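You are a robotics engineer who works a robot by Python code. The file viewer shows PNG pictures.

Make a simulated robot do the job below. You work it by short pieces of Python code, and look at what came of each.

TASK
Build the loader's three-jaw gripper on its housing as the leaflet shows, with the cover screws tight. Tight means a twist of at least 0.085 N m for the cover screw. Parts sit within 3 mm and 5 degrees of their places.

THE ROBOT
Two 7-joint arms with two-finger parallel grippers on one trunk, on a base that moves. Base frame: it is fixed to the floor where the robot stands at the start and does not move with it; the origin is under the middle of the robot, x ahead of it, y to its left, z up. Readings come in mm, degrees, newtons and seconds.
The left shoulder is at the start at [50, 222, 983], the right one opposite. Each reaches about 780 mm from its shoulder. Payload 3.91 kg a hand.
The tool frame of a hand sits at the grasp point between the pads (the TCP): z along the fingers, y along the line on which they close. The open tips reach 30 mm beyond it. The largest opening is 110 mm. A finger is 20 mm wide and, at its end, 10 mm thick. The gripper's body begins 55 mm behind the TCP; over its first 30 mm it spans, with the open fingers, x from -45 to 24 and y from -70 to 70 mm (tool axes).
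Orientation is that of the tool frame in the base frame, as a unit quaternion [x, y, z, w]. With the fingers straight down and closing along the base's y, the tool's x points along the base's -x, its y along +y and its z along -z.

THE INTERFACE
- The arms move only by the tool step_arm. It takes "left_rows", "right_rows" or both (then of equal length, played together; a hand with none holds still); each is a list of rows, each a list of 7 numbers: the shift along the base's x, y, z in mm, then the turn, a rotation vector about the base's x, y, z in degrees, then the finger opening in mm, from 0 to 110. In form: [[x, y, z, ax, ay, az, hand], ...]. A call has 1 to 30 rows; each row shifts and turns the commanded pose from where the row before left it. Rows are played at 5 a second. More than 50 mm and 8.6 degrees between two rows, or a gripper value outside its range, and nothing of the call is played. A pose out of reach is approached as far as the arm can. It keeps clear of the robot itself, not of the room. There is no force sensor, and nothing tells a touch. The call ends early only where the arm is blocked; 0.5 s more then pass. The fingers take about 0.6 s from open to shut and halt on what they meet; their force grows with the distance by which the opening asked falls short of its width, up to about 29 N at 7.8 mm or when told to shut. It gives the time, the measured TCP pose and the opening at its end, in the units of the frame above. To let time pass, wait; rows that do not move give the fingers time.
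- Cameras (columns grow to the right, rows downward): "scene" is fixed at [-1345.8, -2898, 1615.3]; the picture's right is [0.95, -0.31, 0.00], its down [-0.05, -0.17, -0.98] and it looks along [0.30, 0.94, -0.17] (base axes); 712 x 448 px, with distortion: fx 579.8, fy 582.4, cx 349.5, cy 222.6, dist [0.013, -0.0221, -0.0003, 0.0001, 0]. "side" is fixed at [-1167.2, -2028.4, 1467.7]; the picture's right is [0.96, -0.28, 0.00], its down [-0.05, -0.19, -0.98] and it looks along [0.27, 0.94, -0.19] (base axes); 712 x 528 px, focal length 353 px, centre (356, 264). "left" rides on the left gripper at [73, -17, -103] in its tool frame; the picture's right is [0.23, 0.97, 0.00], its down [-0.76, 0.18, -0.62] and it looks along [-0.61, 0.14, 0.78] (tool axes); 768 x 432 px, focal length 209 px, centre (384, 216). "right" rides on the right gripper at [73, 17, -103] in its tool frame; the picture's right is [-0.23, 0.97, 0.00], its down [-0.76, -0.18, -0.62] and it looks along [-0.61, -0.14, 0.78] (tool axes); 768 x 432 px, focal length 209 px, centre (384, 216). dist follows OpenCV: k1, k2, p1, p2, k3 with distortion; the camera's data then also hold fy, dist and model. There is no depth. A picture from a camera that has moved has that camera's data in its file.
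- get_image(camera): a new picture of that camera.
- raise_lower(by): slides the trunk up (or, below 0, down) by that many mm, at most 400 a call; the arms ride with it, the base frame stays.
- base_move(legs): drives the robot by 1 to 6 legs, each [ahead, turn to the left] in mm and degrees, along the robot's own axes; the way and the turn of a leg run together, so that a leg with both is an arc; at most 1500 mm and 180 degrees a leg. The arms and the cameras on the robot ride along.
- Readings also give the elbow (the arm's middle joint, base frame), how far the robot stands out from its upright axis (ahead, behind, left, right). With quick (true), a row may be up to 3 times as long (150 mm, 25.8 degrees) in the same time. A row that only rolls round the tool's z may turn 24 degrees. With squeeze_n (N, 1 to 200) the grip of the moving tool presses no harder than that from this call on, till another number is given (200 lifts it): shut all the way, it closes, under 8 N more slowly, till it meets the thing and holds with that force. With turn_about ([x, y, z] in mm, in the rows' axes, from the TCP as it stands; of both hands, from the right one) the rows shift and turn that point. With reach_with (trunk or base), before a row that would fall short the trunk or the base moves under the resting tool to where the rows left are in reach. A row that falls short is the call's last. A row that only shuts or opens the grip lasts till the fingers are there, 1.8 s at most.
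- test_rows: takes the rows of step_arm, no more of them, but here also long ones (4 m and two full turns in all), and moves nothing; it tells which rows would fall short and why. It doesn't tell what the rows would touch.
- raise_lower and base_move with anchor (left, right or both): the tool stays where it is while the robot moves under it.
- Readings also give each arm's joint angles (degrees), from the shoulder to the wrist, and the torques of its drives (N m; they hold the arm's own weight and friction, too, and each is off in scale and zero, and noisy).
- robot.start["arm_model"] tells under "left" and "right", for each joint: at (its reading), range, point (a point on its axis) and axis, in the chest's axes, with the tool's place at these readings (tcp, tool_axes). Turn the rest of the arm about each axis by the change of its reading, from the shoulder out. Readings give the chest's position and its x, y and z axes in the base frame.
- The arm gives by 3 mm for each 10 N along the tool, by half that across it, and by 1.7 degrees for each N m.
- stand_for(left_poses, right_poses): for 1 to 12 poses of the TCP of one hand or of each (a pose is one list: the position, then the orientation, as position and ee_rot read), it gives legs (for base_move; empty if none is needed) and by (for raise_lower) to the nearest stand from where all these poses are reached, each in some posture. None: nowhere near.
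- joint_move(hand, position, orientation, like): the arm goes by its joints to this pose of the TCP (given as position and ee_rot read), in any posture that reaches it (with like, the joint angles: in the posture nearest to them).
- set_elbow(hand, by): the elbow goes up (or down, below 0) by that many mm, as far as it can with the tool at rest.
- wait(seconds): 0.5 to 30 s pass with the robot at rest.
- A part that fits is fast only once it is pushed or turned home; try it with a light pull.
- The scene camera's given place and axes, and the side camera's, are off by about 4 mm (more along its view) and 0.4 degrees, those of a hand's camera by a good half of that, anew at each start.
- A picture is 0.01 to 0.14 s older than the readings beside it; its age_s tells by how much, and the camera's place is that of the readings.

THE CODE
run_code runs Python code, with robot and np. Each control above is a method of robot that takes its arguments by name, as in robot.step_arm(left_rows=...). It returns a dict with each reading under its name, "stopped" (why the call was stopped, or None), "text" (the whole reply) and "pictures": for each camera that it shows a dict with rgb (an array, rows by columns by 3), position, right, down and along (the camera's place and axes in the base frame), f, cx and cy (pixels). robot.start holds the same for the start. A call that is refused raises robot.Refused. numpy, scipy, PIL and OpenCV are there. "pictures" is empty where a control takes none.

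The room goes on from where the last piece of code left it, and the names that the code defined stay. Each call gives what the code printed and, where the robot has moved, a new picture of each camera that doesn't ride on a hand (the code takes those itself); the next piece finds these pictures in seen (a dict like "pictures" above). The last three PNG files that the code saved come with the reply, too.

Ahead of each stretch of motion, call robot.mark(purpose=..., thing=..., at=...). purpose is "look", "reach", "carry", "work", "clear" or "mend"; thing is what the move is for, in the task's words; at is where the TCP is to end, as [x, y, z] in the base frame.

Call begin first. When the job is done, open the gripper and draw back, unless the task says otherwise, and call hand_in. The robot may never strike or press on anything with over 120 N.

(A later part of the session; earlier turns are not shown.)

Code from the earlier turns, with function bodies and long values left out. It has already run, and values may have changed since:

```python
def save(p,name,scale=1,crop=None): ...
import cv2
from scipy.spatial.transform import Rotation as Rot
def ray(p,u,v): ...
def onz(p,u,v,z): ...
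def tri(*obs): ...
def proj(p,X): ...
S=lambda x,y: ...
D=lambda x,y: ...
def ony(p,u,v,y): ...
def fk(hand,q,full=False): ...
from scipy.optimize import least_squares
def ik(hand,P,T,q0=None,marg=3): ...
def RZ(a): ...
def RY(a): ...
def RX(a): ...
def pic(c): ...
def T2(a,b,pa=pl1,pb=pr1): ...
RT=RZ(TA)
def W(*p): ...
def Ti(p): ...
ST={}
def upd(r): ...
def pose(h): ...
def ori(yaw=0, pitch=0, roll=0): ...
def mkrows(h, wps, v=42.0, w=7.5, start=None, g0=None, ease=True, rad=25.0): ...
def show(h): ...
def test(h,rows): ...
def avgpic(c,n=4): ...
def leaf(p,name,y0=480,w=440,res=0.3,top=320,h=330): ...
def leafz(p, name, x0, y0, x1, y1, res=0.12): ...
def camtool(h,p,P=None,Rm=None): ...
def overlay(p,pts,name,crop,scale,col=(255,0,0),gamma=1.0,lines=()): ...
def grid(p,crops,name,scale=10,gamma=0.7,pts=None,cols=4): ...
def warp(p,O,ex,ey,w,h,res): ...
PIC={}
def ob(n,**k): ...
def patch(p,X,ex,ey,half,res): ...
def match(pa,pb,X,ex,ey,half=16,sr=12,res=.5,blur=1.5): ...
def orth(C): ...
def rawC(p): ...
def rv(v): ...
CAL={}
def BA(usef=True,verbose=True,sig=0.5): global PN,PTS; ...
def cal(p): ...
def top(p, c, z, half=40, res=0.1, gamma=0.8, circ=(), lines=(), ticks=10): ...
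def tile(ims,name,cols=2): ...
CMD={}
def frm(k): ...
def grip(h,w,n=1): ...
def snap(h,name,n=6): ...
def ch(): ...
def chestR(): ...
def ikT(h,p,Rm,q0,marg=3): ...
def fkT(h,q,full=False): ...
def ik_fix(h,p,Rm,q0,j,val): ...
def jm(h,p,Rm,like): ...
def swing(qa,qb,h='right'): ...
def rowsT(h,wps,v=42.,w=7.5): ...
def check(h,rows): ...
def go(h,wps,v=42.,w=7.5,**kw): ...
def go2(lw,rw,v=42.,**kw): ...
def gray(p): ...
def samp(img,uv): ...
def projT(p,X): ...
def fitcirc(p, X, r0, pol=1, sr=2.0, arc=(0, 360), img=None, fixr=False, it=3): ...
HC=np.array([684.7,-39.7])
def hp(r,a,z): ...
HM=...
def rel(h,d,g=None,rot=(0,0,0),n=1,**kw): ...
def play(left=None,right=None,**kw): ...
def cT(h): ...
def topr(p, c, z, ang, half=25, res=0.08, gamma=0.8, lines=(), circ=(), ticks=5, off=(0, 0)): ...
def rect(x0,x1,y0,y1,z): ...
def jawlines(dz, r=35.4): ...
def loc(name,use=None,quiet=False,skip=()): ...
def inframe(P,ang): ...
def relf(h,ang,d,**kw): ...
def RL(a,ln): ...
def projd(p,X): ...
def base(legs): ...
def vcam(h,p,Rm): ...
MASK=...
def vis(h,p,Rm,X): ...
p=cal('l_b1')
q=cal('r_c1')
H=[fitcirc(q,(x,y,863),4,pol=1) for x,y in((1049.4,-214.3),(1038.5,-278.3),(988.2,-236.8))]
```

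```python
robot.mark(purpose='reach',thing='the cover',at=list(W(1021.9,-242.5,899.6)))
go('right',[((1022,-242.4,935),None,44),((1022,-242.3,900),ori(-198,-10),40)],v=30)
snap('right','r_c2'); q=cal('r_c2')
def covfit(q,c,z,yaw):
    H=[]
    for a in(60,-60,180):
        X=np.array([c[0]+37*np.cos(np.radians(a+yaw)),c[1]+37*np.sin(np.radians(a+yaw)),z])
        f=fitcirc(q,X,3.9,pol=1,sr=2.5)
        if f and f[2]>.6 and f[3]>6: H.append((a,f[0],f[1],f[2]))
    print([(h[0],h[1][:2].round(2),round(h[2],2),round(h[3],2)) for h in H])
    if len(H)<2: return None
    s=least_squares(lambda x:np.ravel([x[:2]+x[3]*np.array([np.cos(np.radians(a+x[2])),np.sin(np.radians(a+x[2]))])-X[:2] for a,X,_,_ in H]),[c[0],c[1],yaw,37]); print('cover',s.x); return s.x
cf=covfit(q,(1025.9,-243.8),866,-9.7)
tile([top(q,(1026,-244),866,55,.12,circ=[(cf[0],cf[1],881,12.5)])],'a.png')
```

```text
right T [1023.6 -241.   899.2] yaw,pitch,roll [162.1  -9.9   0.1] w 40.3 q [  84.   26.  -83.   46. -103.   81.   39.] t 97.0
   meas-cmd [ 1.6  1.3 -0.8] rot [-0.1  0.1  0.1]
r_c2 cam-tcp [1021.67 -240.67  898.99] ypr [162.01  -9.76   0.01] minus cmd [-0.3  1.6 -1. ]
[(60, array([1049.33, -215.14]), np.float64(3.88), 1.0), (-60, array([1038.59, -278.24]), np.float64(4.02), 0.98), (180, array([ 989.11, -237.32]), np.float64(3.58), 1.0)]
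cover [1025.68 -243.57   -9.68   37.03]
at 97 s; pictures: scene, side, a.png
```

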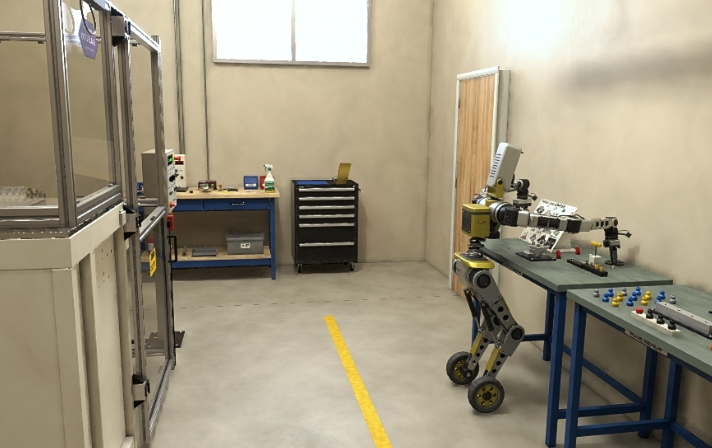

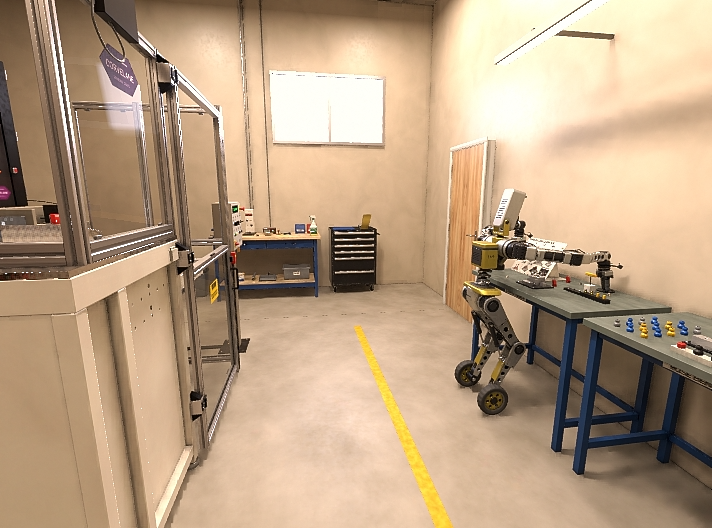

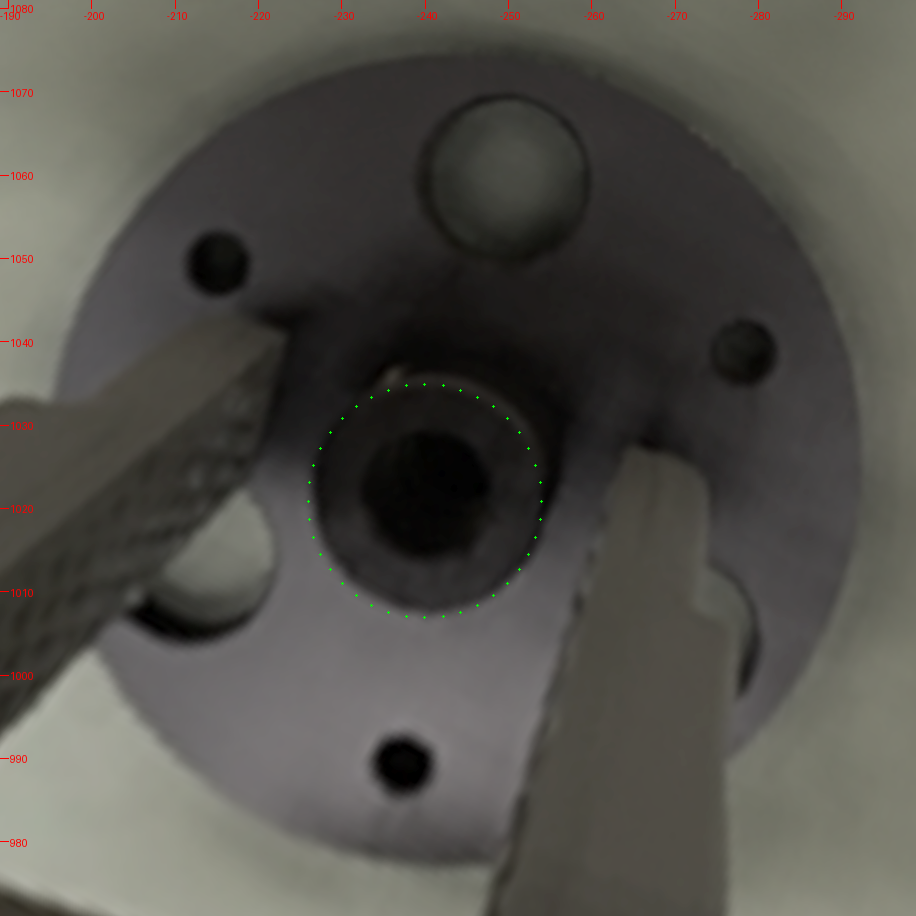

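```python
play(right=grip('right',0),squeeze_n=28)
assert 21<ST['right_gripper_width']<27
snap('right','r_c3'); q=cal('r_c3')
cf=covfit(q,(1025.9,-242.5),866,-9.7)
# cover frame in the tool frame
Rc=RT@RZ(cf[2]); Pc=W(cf[0],cf[1],866)
COV=(q['Rt'].T@(Pc-q['Pt']),q['Rt'].T@Rc); print(COV[0])
def tool_for(held,p,Rw):
    Rt=Rw@held[1].T; return Ti(W(p)-Rt@held[0]),Rt
pt,Rt=tool_for(COV,(*HC,962),RT); print(pt)
robot.mark(purpose='carry',thing='the cover',at=list(W(pt)))
c=cT('right')
go('right',[((c[0],c[1]+2,950),None,None),((c[0]-8,c[1]+25,1025),None,None),((900,-140,1040),None,None),((pt[0]+25,pt[1]-8,pt[2]+15),Rt,None),(pt,Rt,None)])
snap('right','r_c4'); q=loc('r_c4'); save(q,'r.png',4,(284,60,484,260))
print('cover predicted',Ti(q['Pt']+q['Rt']@COV[0]))
zc=(q['Pt']+q['Rt']@COV[0])[2]
cf=covfit(q,HC,zc,0)
tile([top(q,HC,zc,58,.12)],'a.png')
```

```text
right T [1021.9 -243.2  899.9] yaw,pitch,roll [162.   -9.8   0.1] w 25.6 q [  84.   26.  -83.   46. -103.   81.   38.] t 97.8
   meas-cmd [-0.1 -0.9 -0.1] rot [-0.1  0.2 -0. ]
r_c3 cam-tcp [1022.14 -243.25  899.34] ypr [162.01  -9.88   0.13] minus cmd [ 0.1 -1.  -0.7]
[(60, array([1050.19, -215.85]), np.float64(3.84), 0.98), (-60, array([1039.48, -279.19]), np.float64(4.08), 0.98), (180, array([ 989.89, -238.22]), np.float64(3.55), 1.0)]
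cover [1026.52 -244.42   -9.6    37.12]
[-1.26 -0.32 33.62]
[680.18 -39.28 995.34]
right T [681.1 -39.5 995. ] yaw,pitch,roll [171.6  -9.6   0.2] w 25.6 q [ 96.  26. -82. 132. -87.  98. 114.] t 101.1
   meas-cmd [ 0.9 -0.3 -0.3] rot [ 0.   0.2 -0. ]
r_c4 cam-tcp [680.29 -39.65 993.94] ypr [171.56  -9.76   0.2 ] minus cmd [ 0.1 -0.4 -1.4]
loc r_c4 ['sR'] shift [ 0.76  0.07 -0.13] res px 0.02 TCP [681.09 -39.58 993.79] minus cmd [ 0.91 -0.3  -1.55]
cover predicted [685.54 -40.03 960.44]
[(60, array([704.45,  -8.69]), np.float64(4.66), 0.83), (-60, array([702.87, -71.66]), np.float64(3.67), 0.65), (180, array([648.68, -40.09]), np.float64(4.16), 0.6)]
cover [685.33 -40.15  -0.76  36.5 ]
at 101 s; pictures: scene, side, r.png, a.png
```

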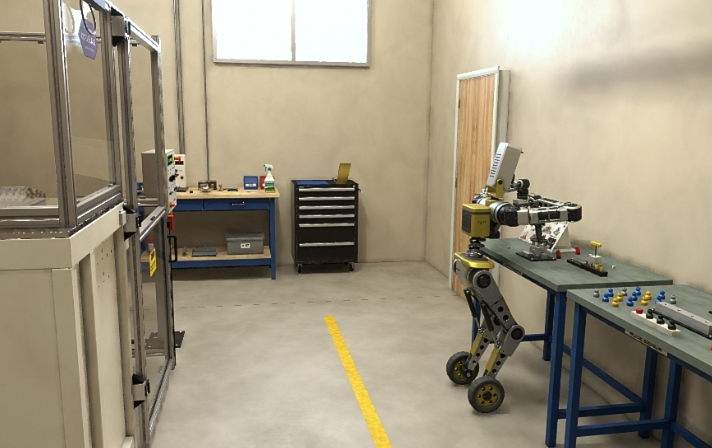

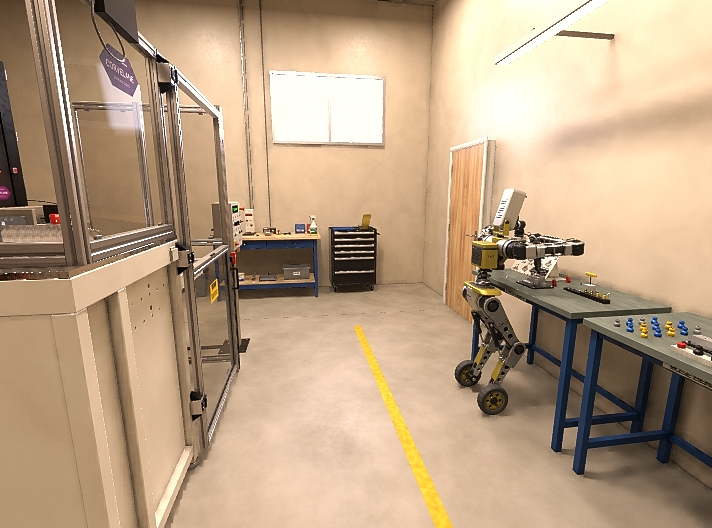

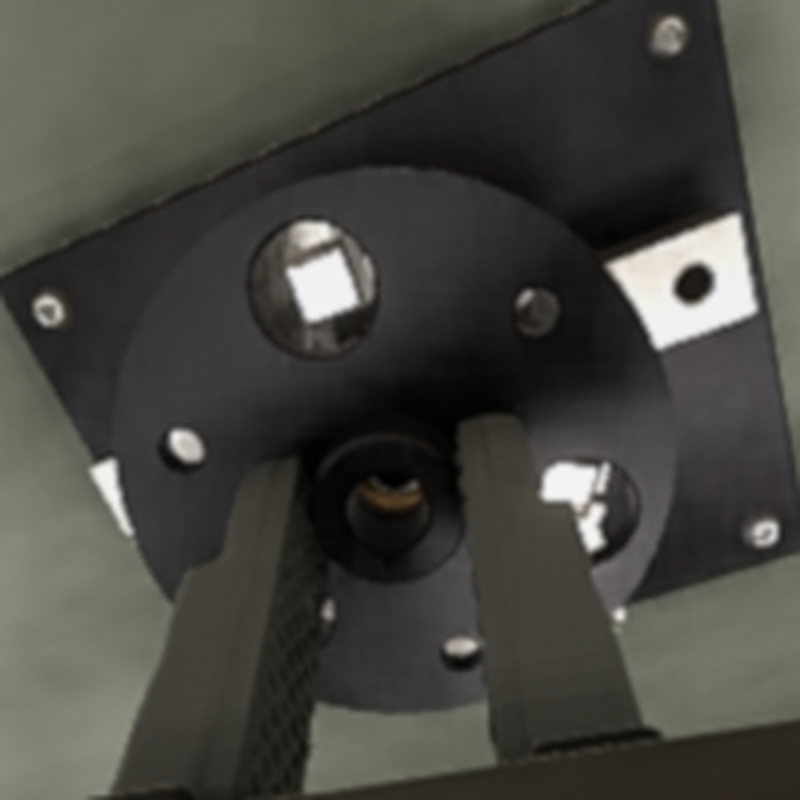

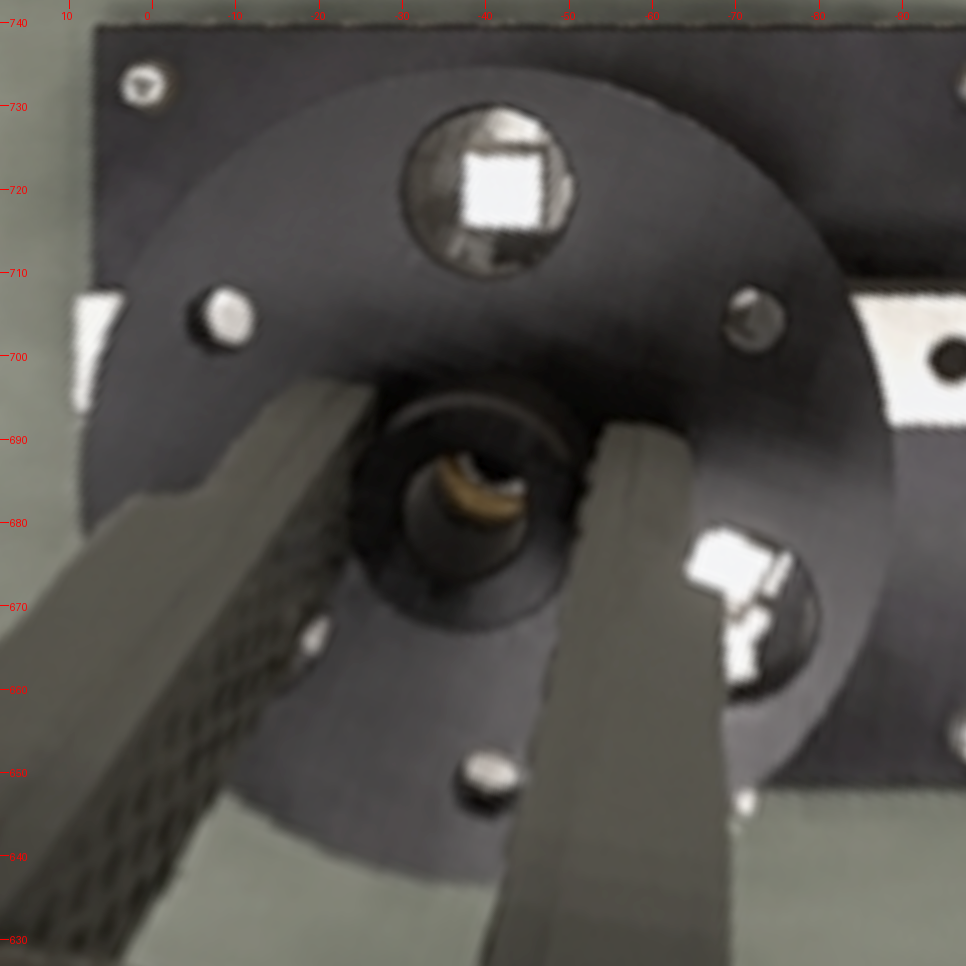

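```python
def edge_pts(p,A,B,nrm,sr=2.0,n=8,pol=-1):
    # points of the straight edge A-B (table frame); nrm points outward; pol=-1: darker outside
    img=gray(p); A=np.array(A,float);B=np.array(B,float);nrm=np.array(nrm,float)
    t=(np.arange(n)+.5)/n; s=np.linspace(-sr,sr,41); out=[]
    for ti in t:
        X=A+(B-A)*ti; uv=projT(p,X+s[:,None]*nrm)
        if uv[:,0].min()<8 or uv[:,0].max()>760 or uv[:,1].min()<8 or uv[:,1].max()>424: continue
        if cv2.pointPolygonTest(fmask(p),(float(uv[20,0]),float(uv[20,1])),True)>-3: continue
        u0,v0=np.floor(uv.min(0)).astype(int)-6;u1,v1=np.ceil(uv.max(0)).astype(int)+6
        I=samp(img[v0:v1,u0:u1],uv-[u0,v0]); G=np.gradient(I,s)*pol; j=G.argmax()
        if 1<j<39 and G[j]>18: out.append((X,X+s[j]*nrm,G[j]))
    return out
def fmask(p):
    if '_m' not in p:
        c=CAL[p['hand']]; w=p.get('w',110)/2
        pts=np.array([[x,s*y,z] for s in(-1,1) for x in(-11,11) for y,z in((w+11,30),(w+17,8),(w+22,-55))])
        Y=(pts-c['t'])@c['C']; uv=np.array([384,216])+c['f']*Y[:,:2]/Y[:,2:]
        hull=cv2.convexHull(uv.astype(np.float32)).reshape(-1,2); p['_m']=hull
    return p['_m']
refs=['r_h1','r_h2','r_h4','r_h6','l_s1','l_s3','l_b3','l_b5','l_jB4','l_jB6','l_jC4','l_jC8','r_jA5']
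x0,y0=HC
EDG={'sLo':[(x0-8,y0+82,892.6),(x0+8,y0+82,892.6),(0,1,0)],'sRo':[(x0-8,y0-82,892.6),(x0+8,y0-82,892.6),(0,-1,0)],
 'sLf':[(x0-10,y0+60,892.6),(x0-10,y0+80,892.6),(-1,0,0)],'sLb':[(x0+10,y0+60,892.6),(x0+10,y0+80,892.6),(1,0,0)],
 'sRf':[(x0-10,y0-60,892.6),(x0-10,y0-80,892.6),(-1,0,0)],'sRb':[(x0+10,y0-60,892.6),(x0+10,y0-80,892.6),(1,0,0)],
 'fF':[(x0-84,y0-33,888.6),(x0-84,y0+33,888.6),(-1,0,0)],'fLs':[(x0-82,y0+36,888.6),(x0-58,y0+36,888.6),(0,1,0)],'fRs':[(x0-82,y0-36,888.6),(x0-58,y0-36,888.6),(0,-1,0)]}
for n,(A,B,nr) in EDG.items():
    o=[]
    for k in refs:
        e=edge_pts(cal(k),A,B,nr,sr=3)
        if len(e)>3: o.append(round(float(np.median([(b-a)@np.array(nr) for a,b,g in e])),2))
    print(n,o)
for n in('pFL','pFR','pBL','pBR'):
    o=[]
    for k in refs:
        p=cal(k); X=Ti(PTS[n]); uv=projT(p,X)
        if 12<uv[0]<756 and 12<uv[1]<260:
            f=fitcirc(p,X,3.8,pol=-1)
            if f and f[2]>.6: o.append((k,f[0][:2].round(1).tolist(),round(f[1],1)))
    print(n,o)
```

```text
sLo [2.4, 2.4, 2.32, 2.25, 2.55, 2.55, 2.55, 2.55, 2.4, 2.4, 1.8]
sRo [2.55, 2.55, 2.4, 2.55, 2.7, 2.7, 2.7, 2.1, 2.33, 2.55, 2.4]
sLf [1.05, 1.2, 1.2, 1.05, 1.2, 1.2, 1.05, 1.2, 1.72, 1.05]
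sLb [1.8, 1.65, 1.5, 1.65, 1.8, 1.5, 1.5, 1.65]
sRf [1.35, 1.35, 1.35, 1.35, 1.05, 0.9, 1.12, 1.2, 1.05, 1.2, 1.8, 1.72]
sRb [1.5, 1.95, 1.95, 1.95, 1.65, 1.8, 1.8, 1.65, 1.57]
fF [-0.75, -0.6, -0.75, -0.75, -0.75, -0.75, -0.68, -0.75, -0.53, -0.45, -0.6]
fLs [0.45, 0.37, 0.3, 0.52, 0.45, 0.6, 0.52, 1.05, 1.05, 0.22]
fRs [0.45, 0.6, 0.45, 0.45, 0.6, 0.45, 0.6, 0.45, 0.3, 0.45, 0.75]
pFL [('l_s1', [605.8, 42.5], np.float64(3.8)), ('l_s3', [605.7, 42.6], np.float64(3.7)), ('l_b3', [605.8, 42.6], np.float64(3.9)), ('l_b5', [605.7, 42.6], np.float64(3.8)), ('l_jB4', [605.6, 42.4], np.float64(4.0)), ('l_jB6', [605.6, 43.0], np.float64(4.1)), ('l_jC4', [605.3, 42.6], np.float64(4.3)), ('r_jA5', [605.9, 42.0], np.float64(3.6))]
pFR [('r_h1', [605.4, -122.2], np.float64(3.7)), ('r_h2', [605.4, -122.4], np.float64(3.7)), ('r_h4', [605.4, -122.5], np.float64(3.8)), ('r_h6', [605.3, -122.7], np.float64(3.6)), ('l_jB4', [605.7, -121.6], np.float64(3.7)), ('l_jB6', [605.5, -121.7], np.float64(3.7)), ('r_jA5', [605.0, -122.9], np.float64(4.1))]
pBL [('r_h1', [734.2, 42.9], np.float64(4.0)), ('r_h2', [734.3, 42.6], np.float64(3.9)), ('r_h4', [733.9, 42.6], np.float64(3.8)), ('r_h6', [734.1, 42.4], np.float64(3.8)), ('l_jC4', [733.4, 42.5], np.float64(3.7)), ('l_jC8', [733.6, 42.3], np.float64(3.8)), ('r_jA5', [734.2, 41.8], np.float64(3.7))]
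pBR [('r_h1', [730.6, -122.6], np.float64(1.7)), ('l_s1', [735.0, -122.0], np.float64(4.0)), ('l_s3', [735.0, -122.4], np.float64(4.1)), ('l_b3', [735.1, -122.5], np.float64(4.1)), ('l_jB4', [734.7, -121.6], np.float64(3.9)), ('l_jB6', [734.7, -121.6], np.float64(3.8)), ('l_jC4', [733.2, -122.6], np.float64(3.9)), ('l_jC8', [733.3, -122.5], np.float64(4.0))]
at 101 s; pictures: none, as the robot has not moved
```

```python
EO={'sLo':2.45,'sRo':2.5,'sLf':1.15,'sLb':1.65,'sRf':1.25,'sRb':1.75,'fF':-.7,'fLs':.45,'fRs':.47}
EDG2={n:(np.array(A)+EO[n]*np.array(nr),np.array(B)+EO[n]*np.array(nr),np.array(nr,float)) for n,(A,B,nr) in EDG.items()}
PS={'pFL':np.array([605.6,42.5,871.6]),'pFR':np.array([605.5,-122.2,871.6]),'pBL':np.array([733.7,42.4,872.0]),'pBR':np.array([733.7,-122.3,872.0])}
def loc(name,use=None,quiet=False,skip=()):
    PN.pop(name,None)
    for it in range(2):
        p=cal(name); ob_=[]; eo=[]
        feats=[(n,X,r0,1,.15) for n,(X,r0) in HM.items()]+[(n,X,3.85,-1,.3) for n,X in PS.items()]
        for n,X,r0,pol,sg in feats:
            if (use and n not in use) or n in skip: continue
            uv=projT(p,X)
            if not(12<uv[0]<756 and 12<uv[1]<300): continue
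            f=fitcirc(p,X,r0,pol=pol,sr=2.8 if it==0 else 1.3)
            if f and f[2]>(.6 if it==0 else .7) and abs(f[1]-r0)<.6 and f[3]>(18 if n[0]!='c' else 6) and np.linalg.norm(f[0]-X)<(3.5 if it==0 else 1.2): ob_.append((n,X,projT(p,f[0]),sg))
        for n,(A,B,nr) in EDG2.items():
            if n in skip: continue
            e=edge_pts(p,A,B,nr,sr=3 if it==0 else 1.2,n=6)
            if len(e)>=3:
                for a,b,g in e: eo.append((n,a,nr,projT(p,b)))
        if not ob_ and not eo: print('loc: nothing'); PN.pop(name,None); return cal(name)
        def res(x):
            PN[name]=x[:6]; q=cal(name)
            r=[(projT(q,X)-uv)/sg for n,X,uv,sg in ob_]
            r.append([((Ti(onz(q,*uv,a[2]))-a)@nr-x[6])/.4 for n,a,nr,uv in eo])
            return np.concatenate(r+[x/[.8,.8,.8,.08,.08,.1,.2]])
        s=least_squares(res,np.zeros(7),loss='cauchy' if it else 'soft_l1'); PN[name]=s.x[:6]; q=cal(name)
    if not quiet: print('loc',name,[o[0] for o in ob_],sorted({o[0] for o in eo}),'shift',Ti(s.x[:3]),'rms',np.round(np.sqrt(np.mean(s.fun[:-7]**2)),2),'TCP',Ti(q['Pt']),'minus cmd',Ti(q['Pt']-PIC[name]['cmd'][0]))
    return q
q=loc('r_c4')
print('cover predicted',Ti(q['Pt']+q['Rt']@COV[0]),Rot.from_matrix(RT.T@q['Rt']@COV[1]).as_euler('ZYX',degrees=True))
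zc=(q['Pt']+q['Rt']@COV[0])[2]; P_=Ti(q['Pt']+q['Rt']@COV[0])
cs=[(P_[0]+37*np.cos(np.radians(a)),P_[1]+37*np.sin(np.radians(a)),zc,3.9) for a in(60,-60,180)]+[(P_[0],P_[1],zc,49.5),(P_[0],P_[1],zc+13,7)]
tile([top(q,HC,zc,58,.1,circ=cs,gamma=.6)],'a.png')
```

```text
loc r_c4 ['sR', 'pFR', 'pBL', 'pBR'] ['sLo', 'sRb', 'sRf', 'sRo'] shift [0.94 0.13 0.1 ] rms 0.58 TCP [681.19 -39.66 994.02] minus cmd [ 1.01 -0.38 -1.32]
cover predicted [685.64 -40.1  960.67] [ 0.11  0.11 -0.05]
at 101 s; pictures: a.png
```

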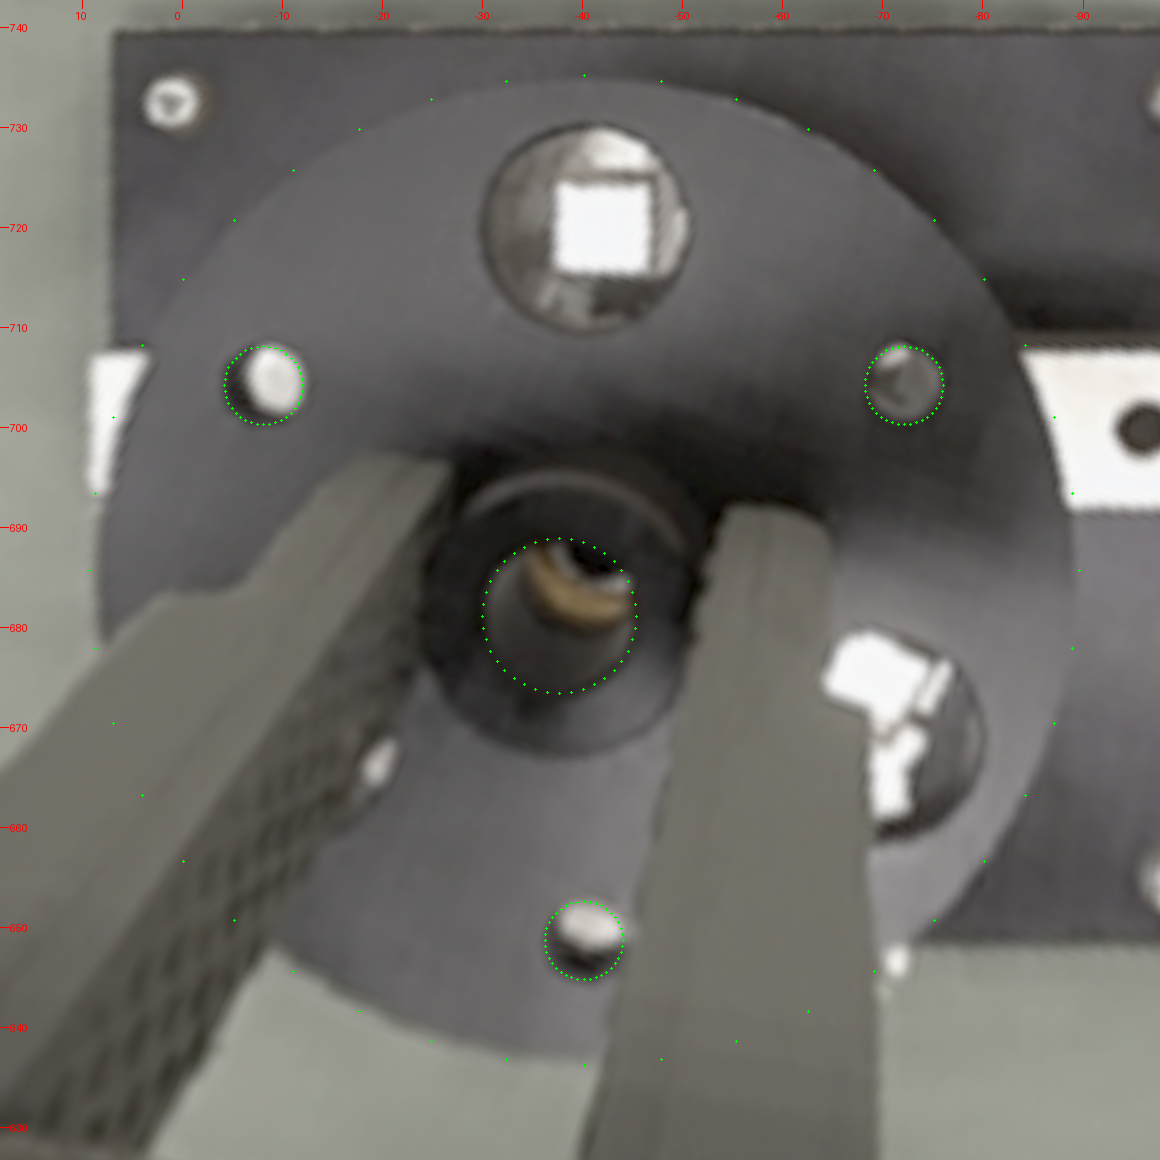

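```python
play(right=[[*W(-0.9,0.4,-3),0,0,0,0.]]+[[0,0,-4.,0,0,0,0.]]*2+[[0,0,-7.,0,0,0,0.]]*2)
snap('right','r_c5'); q=loc('r_c5')
P_=Ti(q['Pt']+q['Rt']@COV[0]); zc=P_[2]; print('cover predicted',P_)
cs=[(P_[0]+37*np.cos(np.radians(a)),P_[1]+37*np.sin(np.radians(a)),zc,3.9) for a in(60,-60,180)]+[(P_[0],P_[1],zc,49.5),(P_[0],P_[1],zc+13,7)]
tile([top(q,HC,zc,58,.1,circ=cs,gamma=.6)],'a.png')
```

```text
right T [678.7 -39.6 969.2] yaw,pitch,roll [171.6  -9.8   0.3] w 25.6 q [ 94.  26. -85. 133. -92.  97. 115.] t 102.6
   meas-cmd [-0.6 -0.7 -1.1] rot [-0.1  0.1 -0. ]
r_c5 cam-tcp [679.33 -38.43 969.43] ypr [171.64  -9.67   0.17] minus cmd [ 0.   0.4 -0.9]
loc r_c5 ['sR', 'pFR', 'pBL', 'pBR'] ['sLb', 'sLf', 'sLo', 'sRb', 'sRf', 'sRo'] shift [ 1.36 -0.38 -0.31] rms 0.68 TCP [680.67 -38.96 969.09] minus cmd [ 1.39 -0.08 -1.25]
cover predicted [685.07 -39.4  935.74]
at 103 s; pictures: scene, side, a.png
```

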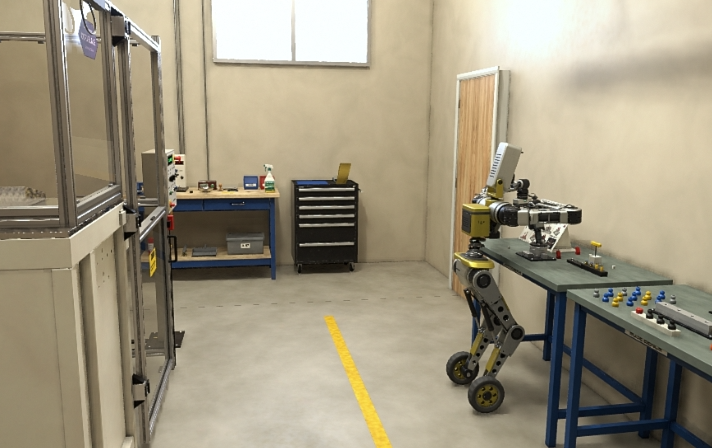

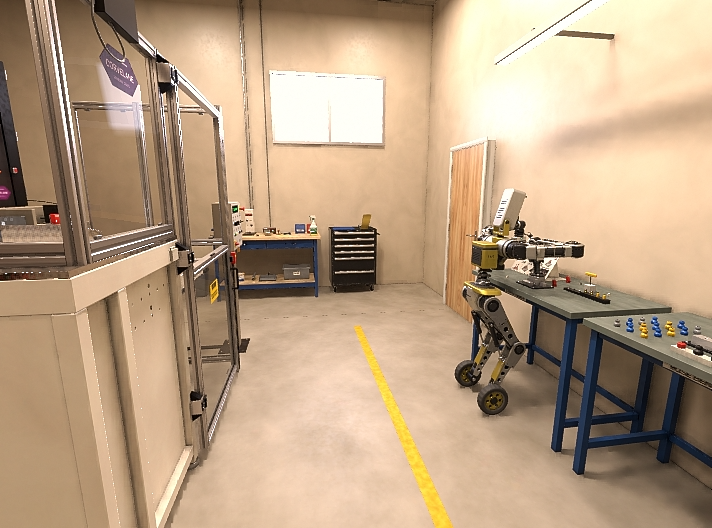

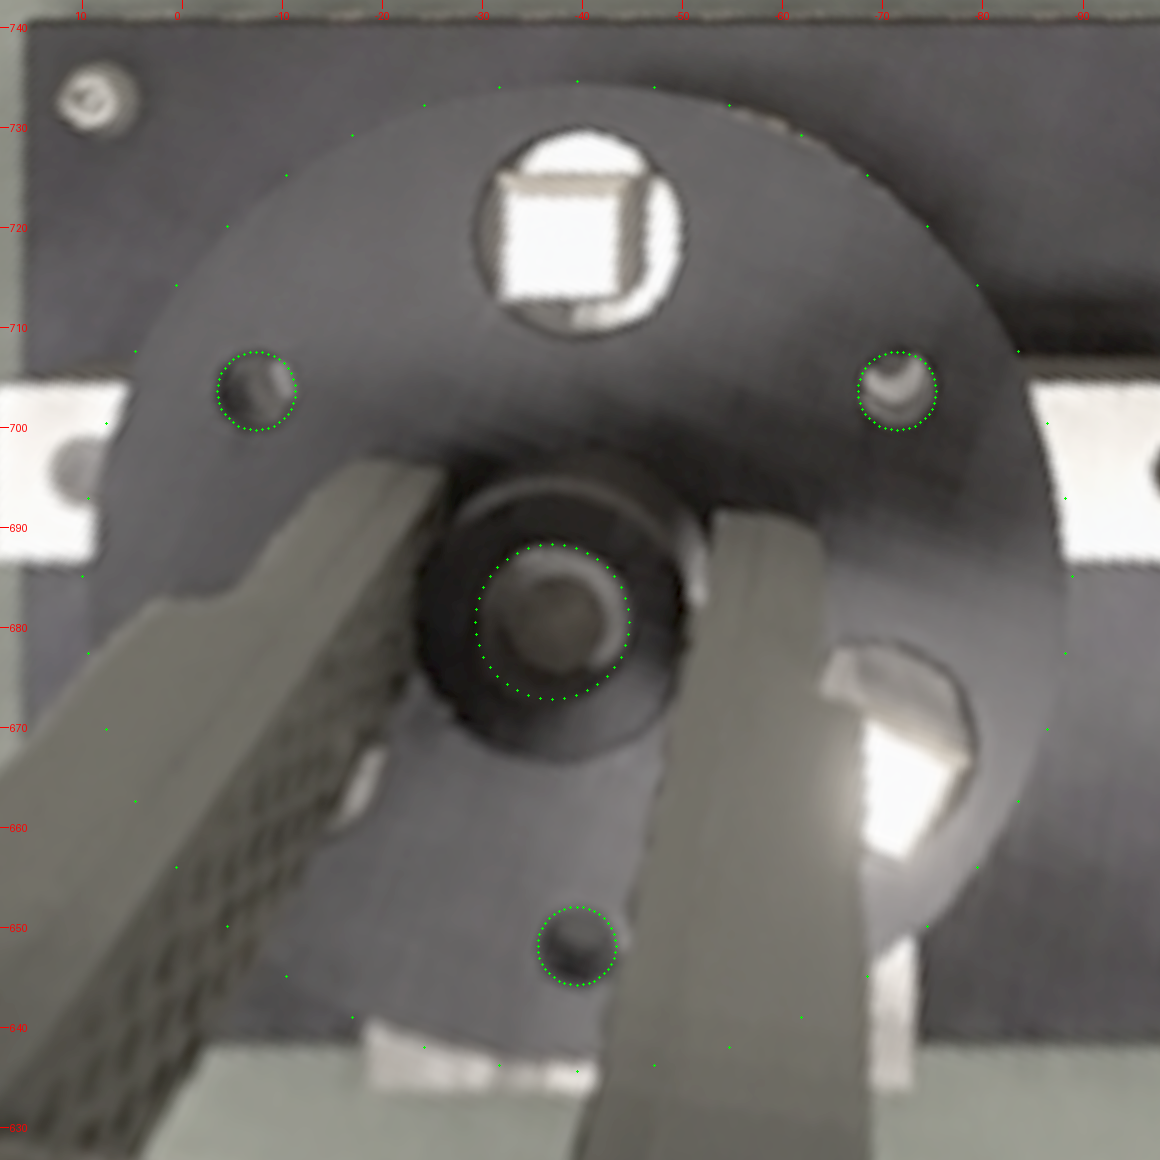

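```python
robot.mark(purpose='work',thing='the cover',at=list(W(680.3,-39.3,965)))
play(right=[[*W(-0.3,-0.3,-2.5),0,0,0,0.],[0,0,-3.8,0,0,0,0.]])
snap('right','r_c6'); q=loc('r_c6')
P_=Ti(q['Pt']+q['Rt']@COV[0]); zc=P_[2]; print('cover predicted',P_,Rot.from_matrix(RT.T@q['Rt']@COV[1]).as_euler('ZYX',degrees=True))
cs=[(*hp(37,a,zc),3.9) for a in(60,-60,180)]+[(*HC,zc,49.5),(*HC,zc+13,7)]
tile([top(q,HC,zc,58,.1,circ=cs,gamma=.6)],'a.png')
```

```text
right T [679.8 -40.  965.1] yaw,pitch,roll [171.6  -9.7   0.1] w 25.6 q [ 93.  26. -86. 133. -93.  96. 115.] t 103.3
   meas-cmd [ 0.9 -0.8  1.1] rot [ 0.   0.1 -0. ]
r_c6 cam-tcp [678.83 -38.27 964.7 ] ypr [171.62  -9.69   0.22] minus cmd [-0.2  0.9  0.7]
loc r_c6 ['sR', 'sL', 'pFR', 'pBL', 'pBR'] ['sLb', 'sLf', 'sLo', 'sRb', 'sRf', 'sRo'] shift [ 1.84 -0.59 -0.25] rms 0.68 TCP [680.66 -39.02 964.41] minus cmd [1.67 0.15 0.37]
cover predicted [685.07 -39.48 931.06] [ 0.12  0.18 -0.08]
at 103 s; pictures: scene, side, a.png
```

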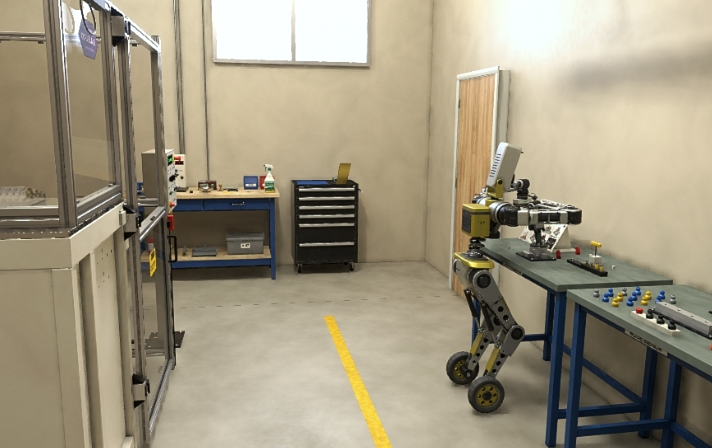

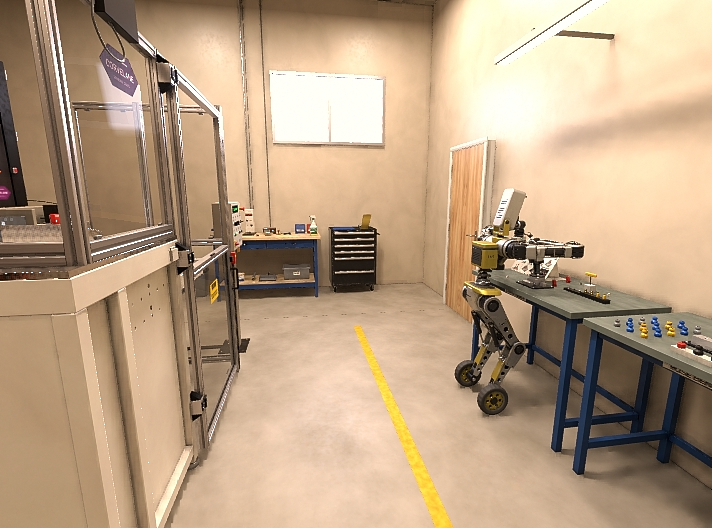

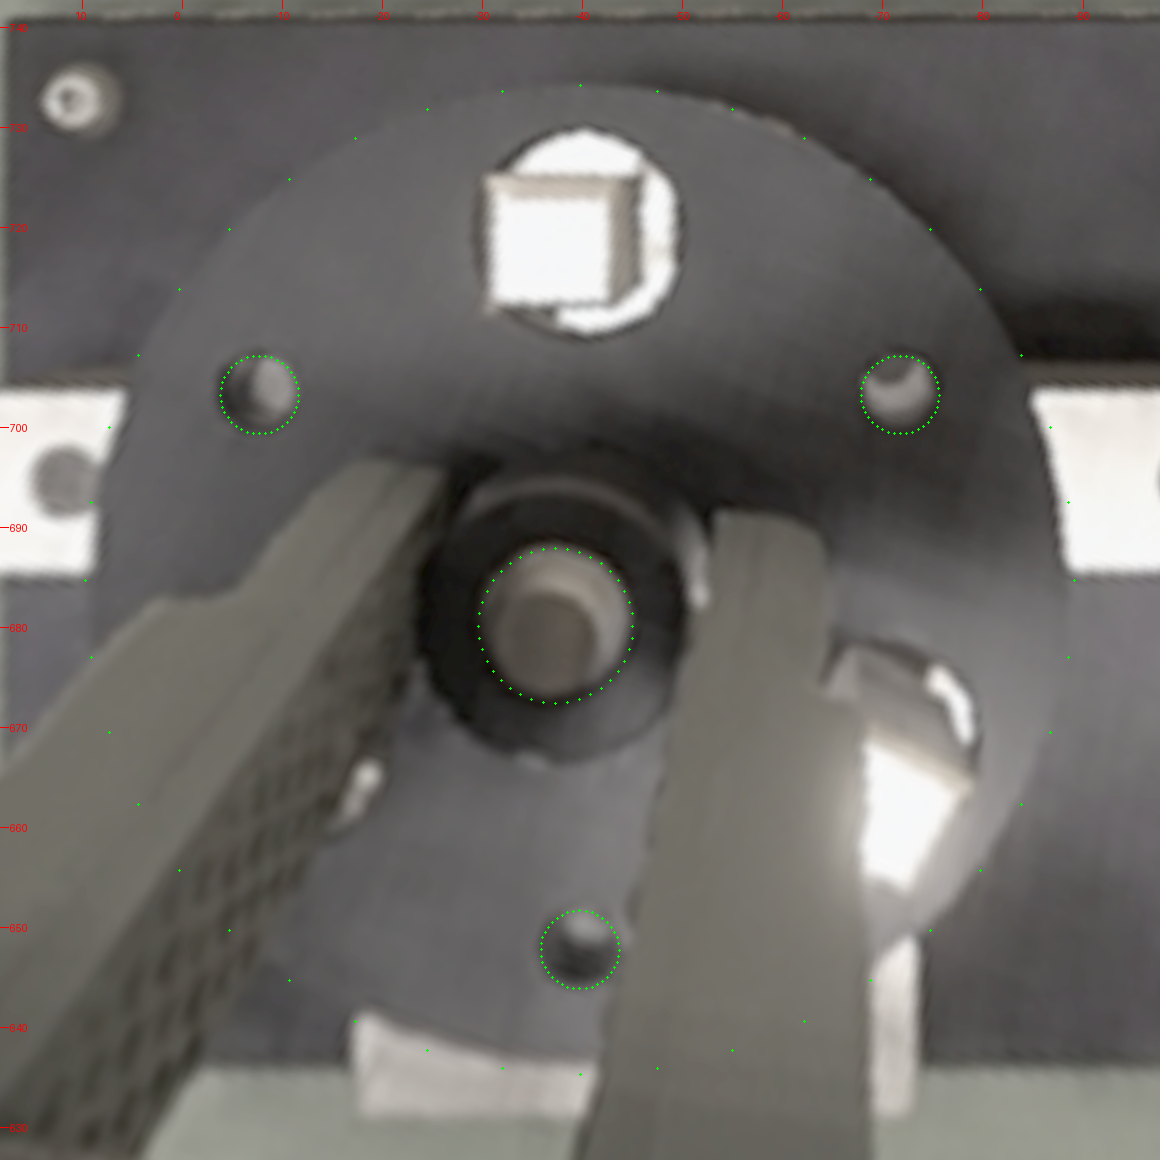

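```python
rel('right',(0,0,-3))
snap('right','r_c7'); q=loc('r_c7'); print('cover',Ti(q['Pt']+q['Rt']@COV[0]))
robot.mark(purpose='clear',thing='the cover',at=list(W(680,-39,1010)))
play(right=[[0,0,4.5,0,0,0,0.],[0,0,0,0,0,0,31.],[0,0,0,0,0,0,31.]])
c=cT('right')
go('right',[((c[0],c[1],990),None,31),((c[0]+10,c[1]-10,1015),ori(-175,-6),31)],v=25)
snap('right','r_c8'); q=loc('r_c8'); cf=covfit(q,HC,931,0)
tile([top(q,HC,931,58,.1,circ=[(*hp(37,a,931),3.9) for a in(60,-60,180)]+[(*HC,931,49.5)],gamma=.6)],'a.png')
```

```text
right T [679.7 -40.  965.1] yaw,pitch,roll [171.6 -10.    0.1] w 25.6 q [ 93.  26. -86. 133. -94.  96. 115.] t 103.9
   meas-cmd [ 0.8 -0.8  4.1] rot [ 0.  -0.1 -0. ]
r_c7 cam-tcp [678.41 -37.65 965.41] ypr [171.46  -9.98  -0.07] minus cmd [-0.6  1.5  4.4]
loc r_c7 ['sR', 'sL', 'pFR', 'pBL', 'pBR'] ['sLb', 'sLf', 'sLo', 'sRb', 'sRf', 'sRo'] shift [ 1.91 -0.04 -0.74] rms 0.61 TCP [680.36 -38.65 964.43] minus cmd [1.38 0.52 3.39]
cover [684.99 -39.21 931.1 ]
right T [679.7 -40.  965. ] yaw,pitch,roll [171.6 -10.1  -0. ] w 31.2 q [ 93.  26. -86. 134. -94.  96. 115.] t 104.8
   meas-cmd [ 0.8 -0.8 -0.5] rot [ 0.1 -0.2 -0. ]
right T [ 689.4  -49.3 1015.3] yaw,pitch,roll [-175.    -6.1   -0.2] w 31.2 q [ 96.  30. -78. 130. -82.  99.  95.] t 106.0
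   meas-cmd [ 0.5 -0.2  0.3] rot [ 0.3 -0.1 -0. ]
r_c8 cam-tcp [ 688.03  -48.27 1014.17] ypr [-175.05   -6.17   -0.4 ] minus cmd [-1.   0.9 -0.8]
loc r_c8 ['sR', 'sL', 'pBL', 'pBR'] ['sLb', 'sLf', 'sLo', 'sRb', 'sRf', 'sRo'] shift [ 1.62 -1.51 -0.32] rms 0.57 TCP [ 689.68  -49.83 1013.82] minus cmd [ 0.69 -0.65 -1.18]
[(60, array([703.62,  -7.99]), np.float64(4.6), 0.71), (-60, array([703.67, -71.74]), np.float64(4.38), 0.9), (180, array([648.15, -39.96]), np.float64(4.1), 0.83)]
cover [685.15 -39.9    0.07  36.9 ]
at 106 s; pictures: scene, side, a.png
```

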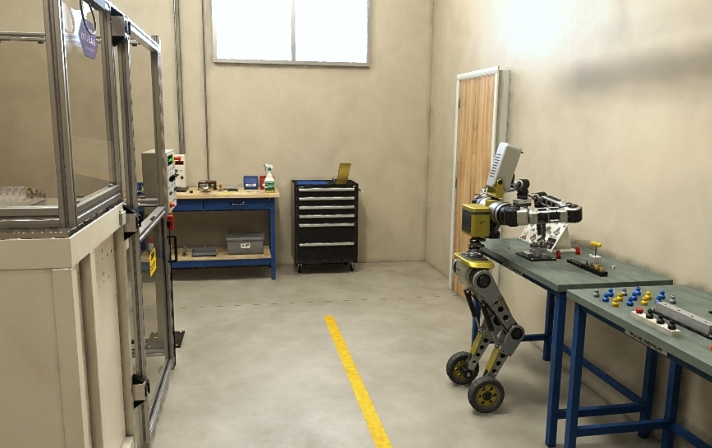

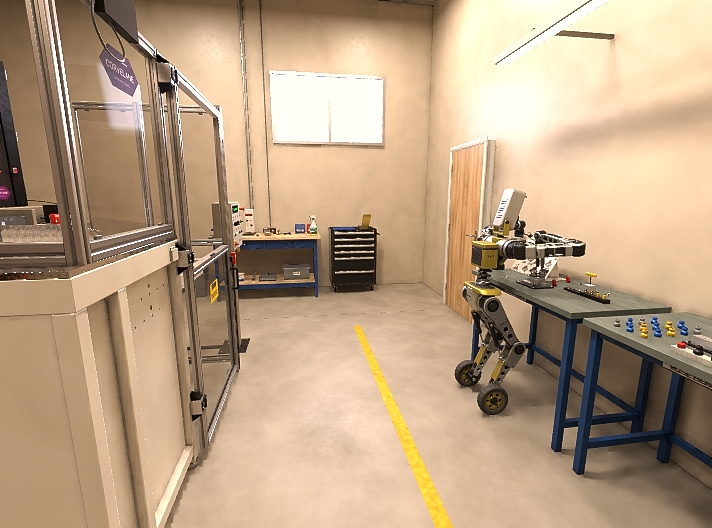

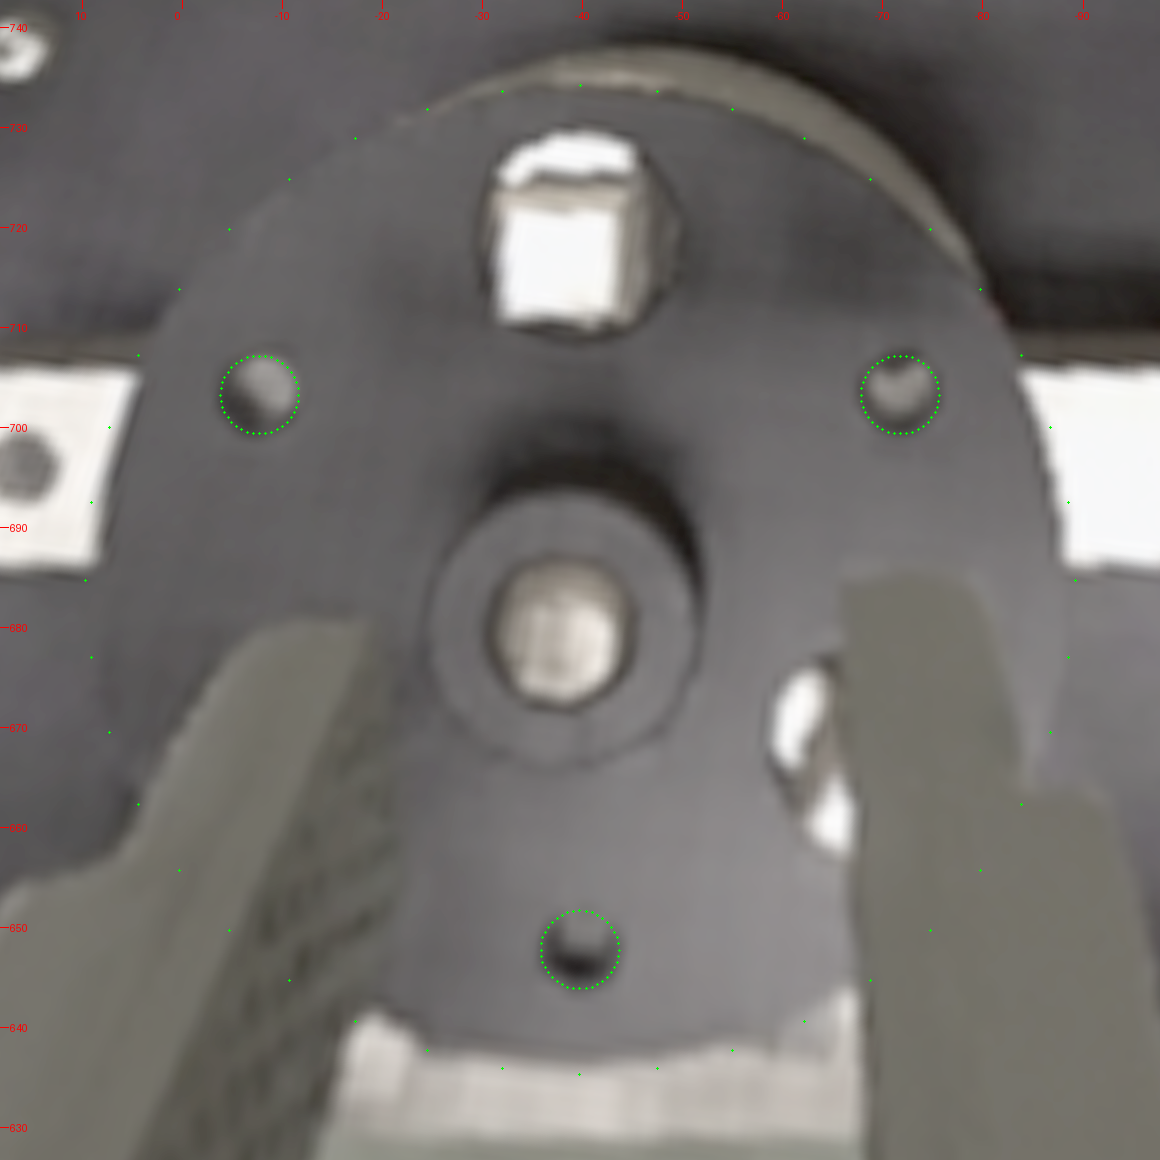

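```python
CMD['right'][0]=CMD['right'][0]+W(0.3,-0.4,-0.7)
robot.mark(purpose='reach',thing='a cover screw',at=list(W(804.1,-195.4,908)))
go('right',[((770,-160,1005),ori(-100),26),((804.1,-195.4,960),ori(-66),24),((804.1,-195.4,932),ori(-60),24)],w=8.3)
snap('right','r_s1'); q=cal('r_s1'); save(q,'r.png',2)
print(fitcirc(q,(804.1,-195.4,882.8),5,pol=-1))
tile([top(q,(804,-195),882.8,15,.05,gamma=.6)],'a.png')
save(PIC['l_jC4'],'b.png',10,(560,70,710,145))
```

```text
right T [ 803.6 -196.1  931.3] yaw,pitch,roll [-59.8  -0.3   0.1] w 24.3 q [ 80.  53. -78. 111. -94.  95. -63.] t 109.4
   meas-cmd [-0.5 -0.7 -0.7] rot [0.3 0.1 0.2]
r_s1 cam-tcp [ 804.34 -194.26  931.14] ypr [-60.06  -0.29   0.02] minus cmd [ 0.2  1.1 -0.9]
(array([ 804.49, -194.69,  882.8 ]), np.float64(4.968616881814111), 0.9375, 76.42036927544376)
at 109 s; pictures: scene, side, r.png, a.png, b.png
```

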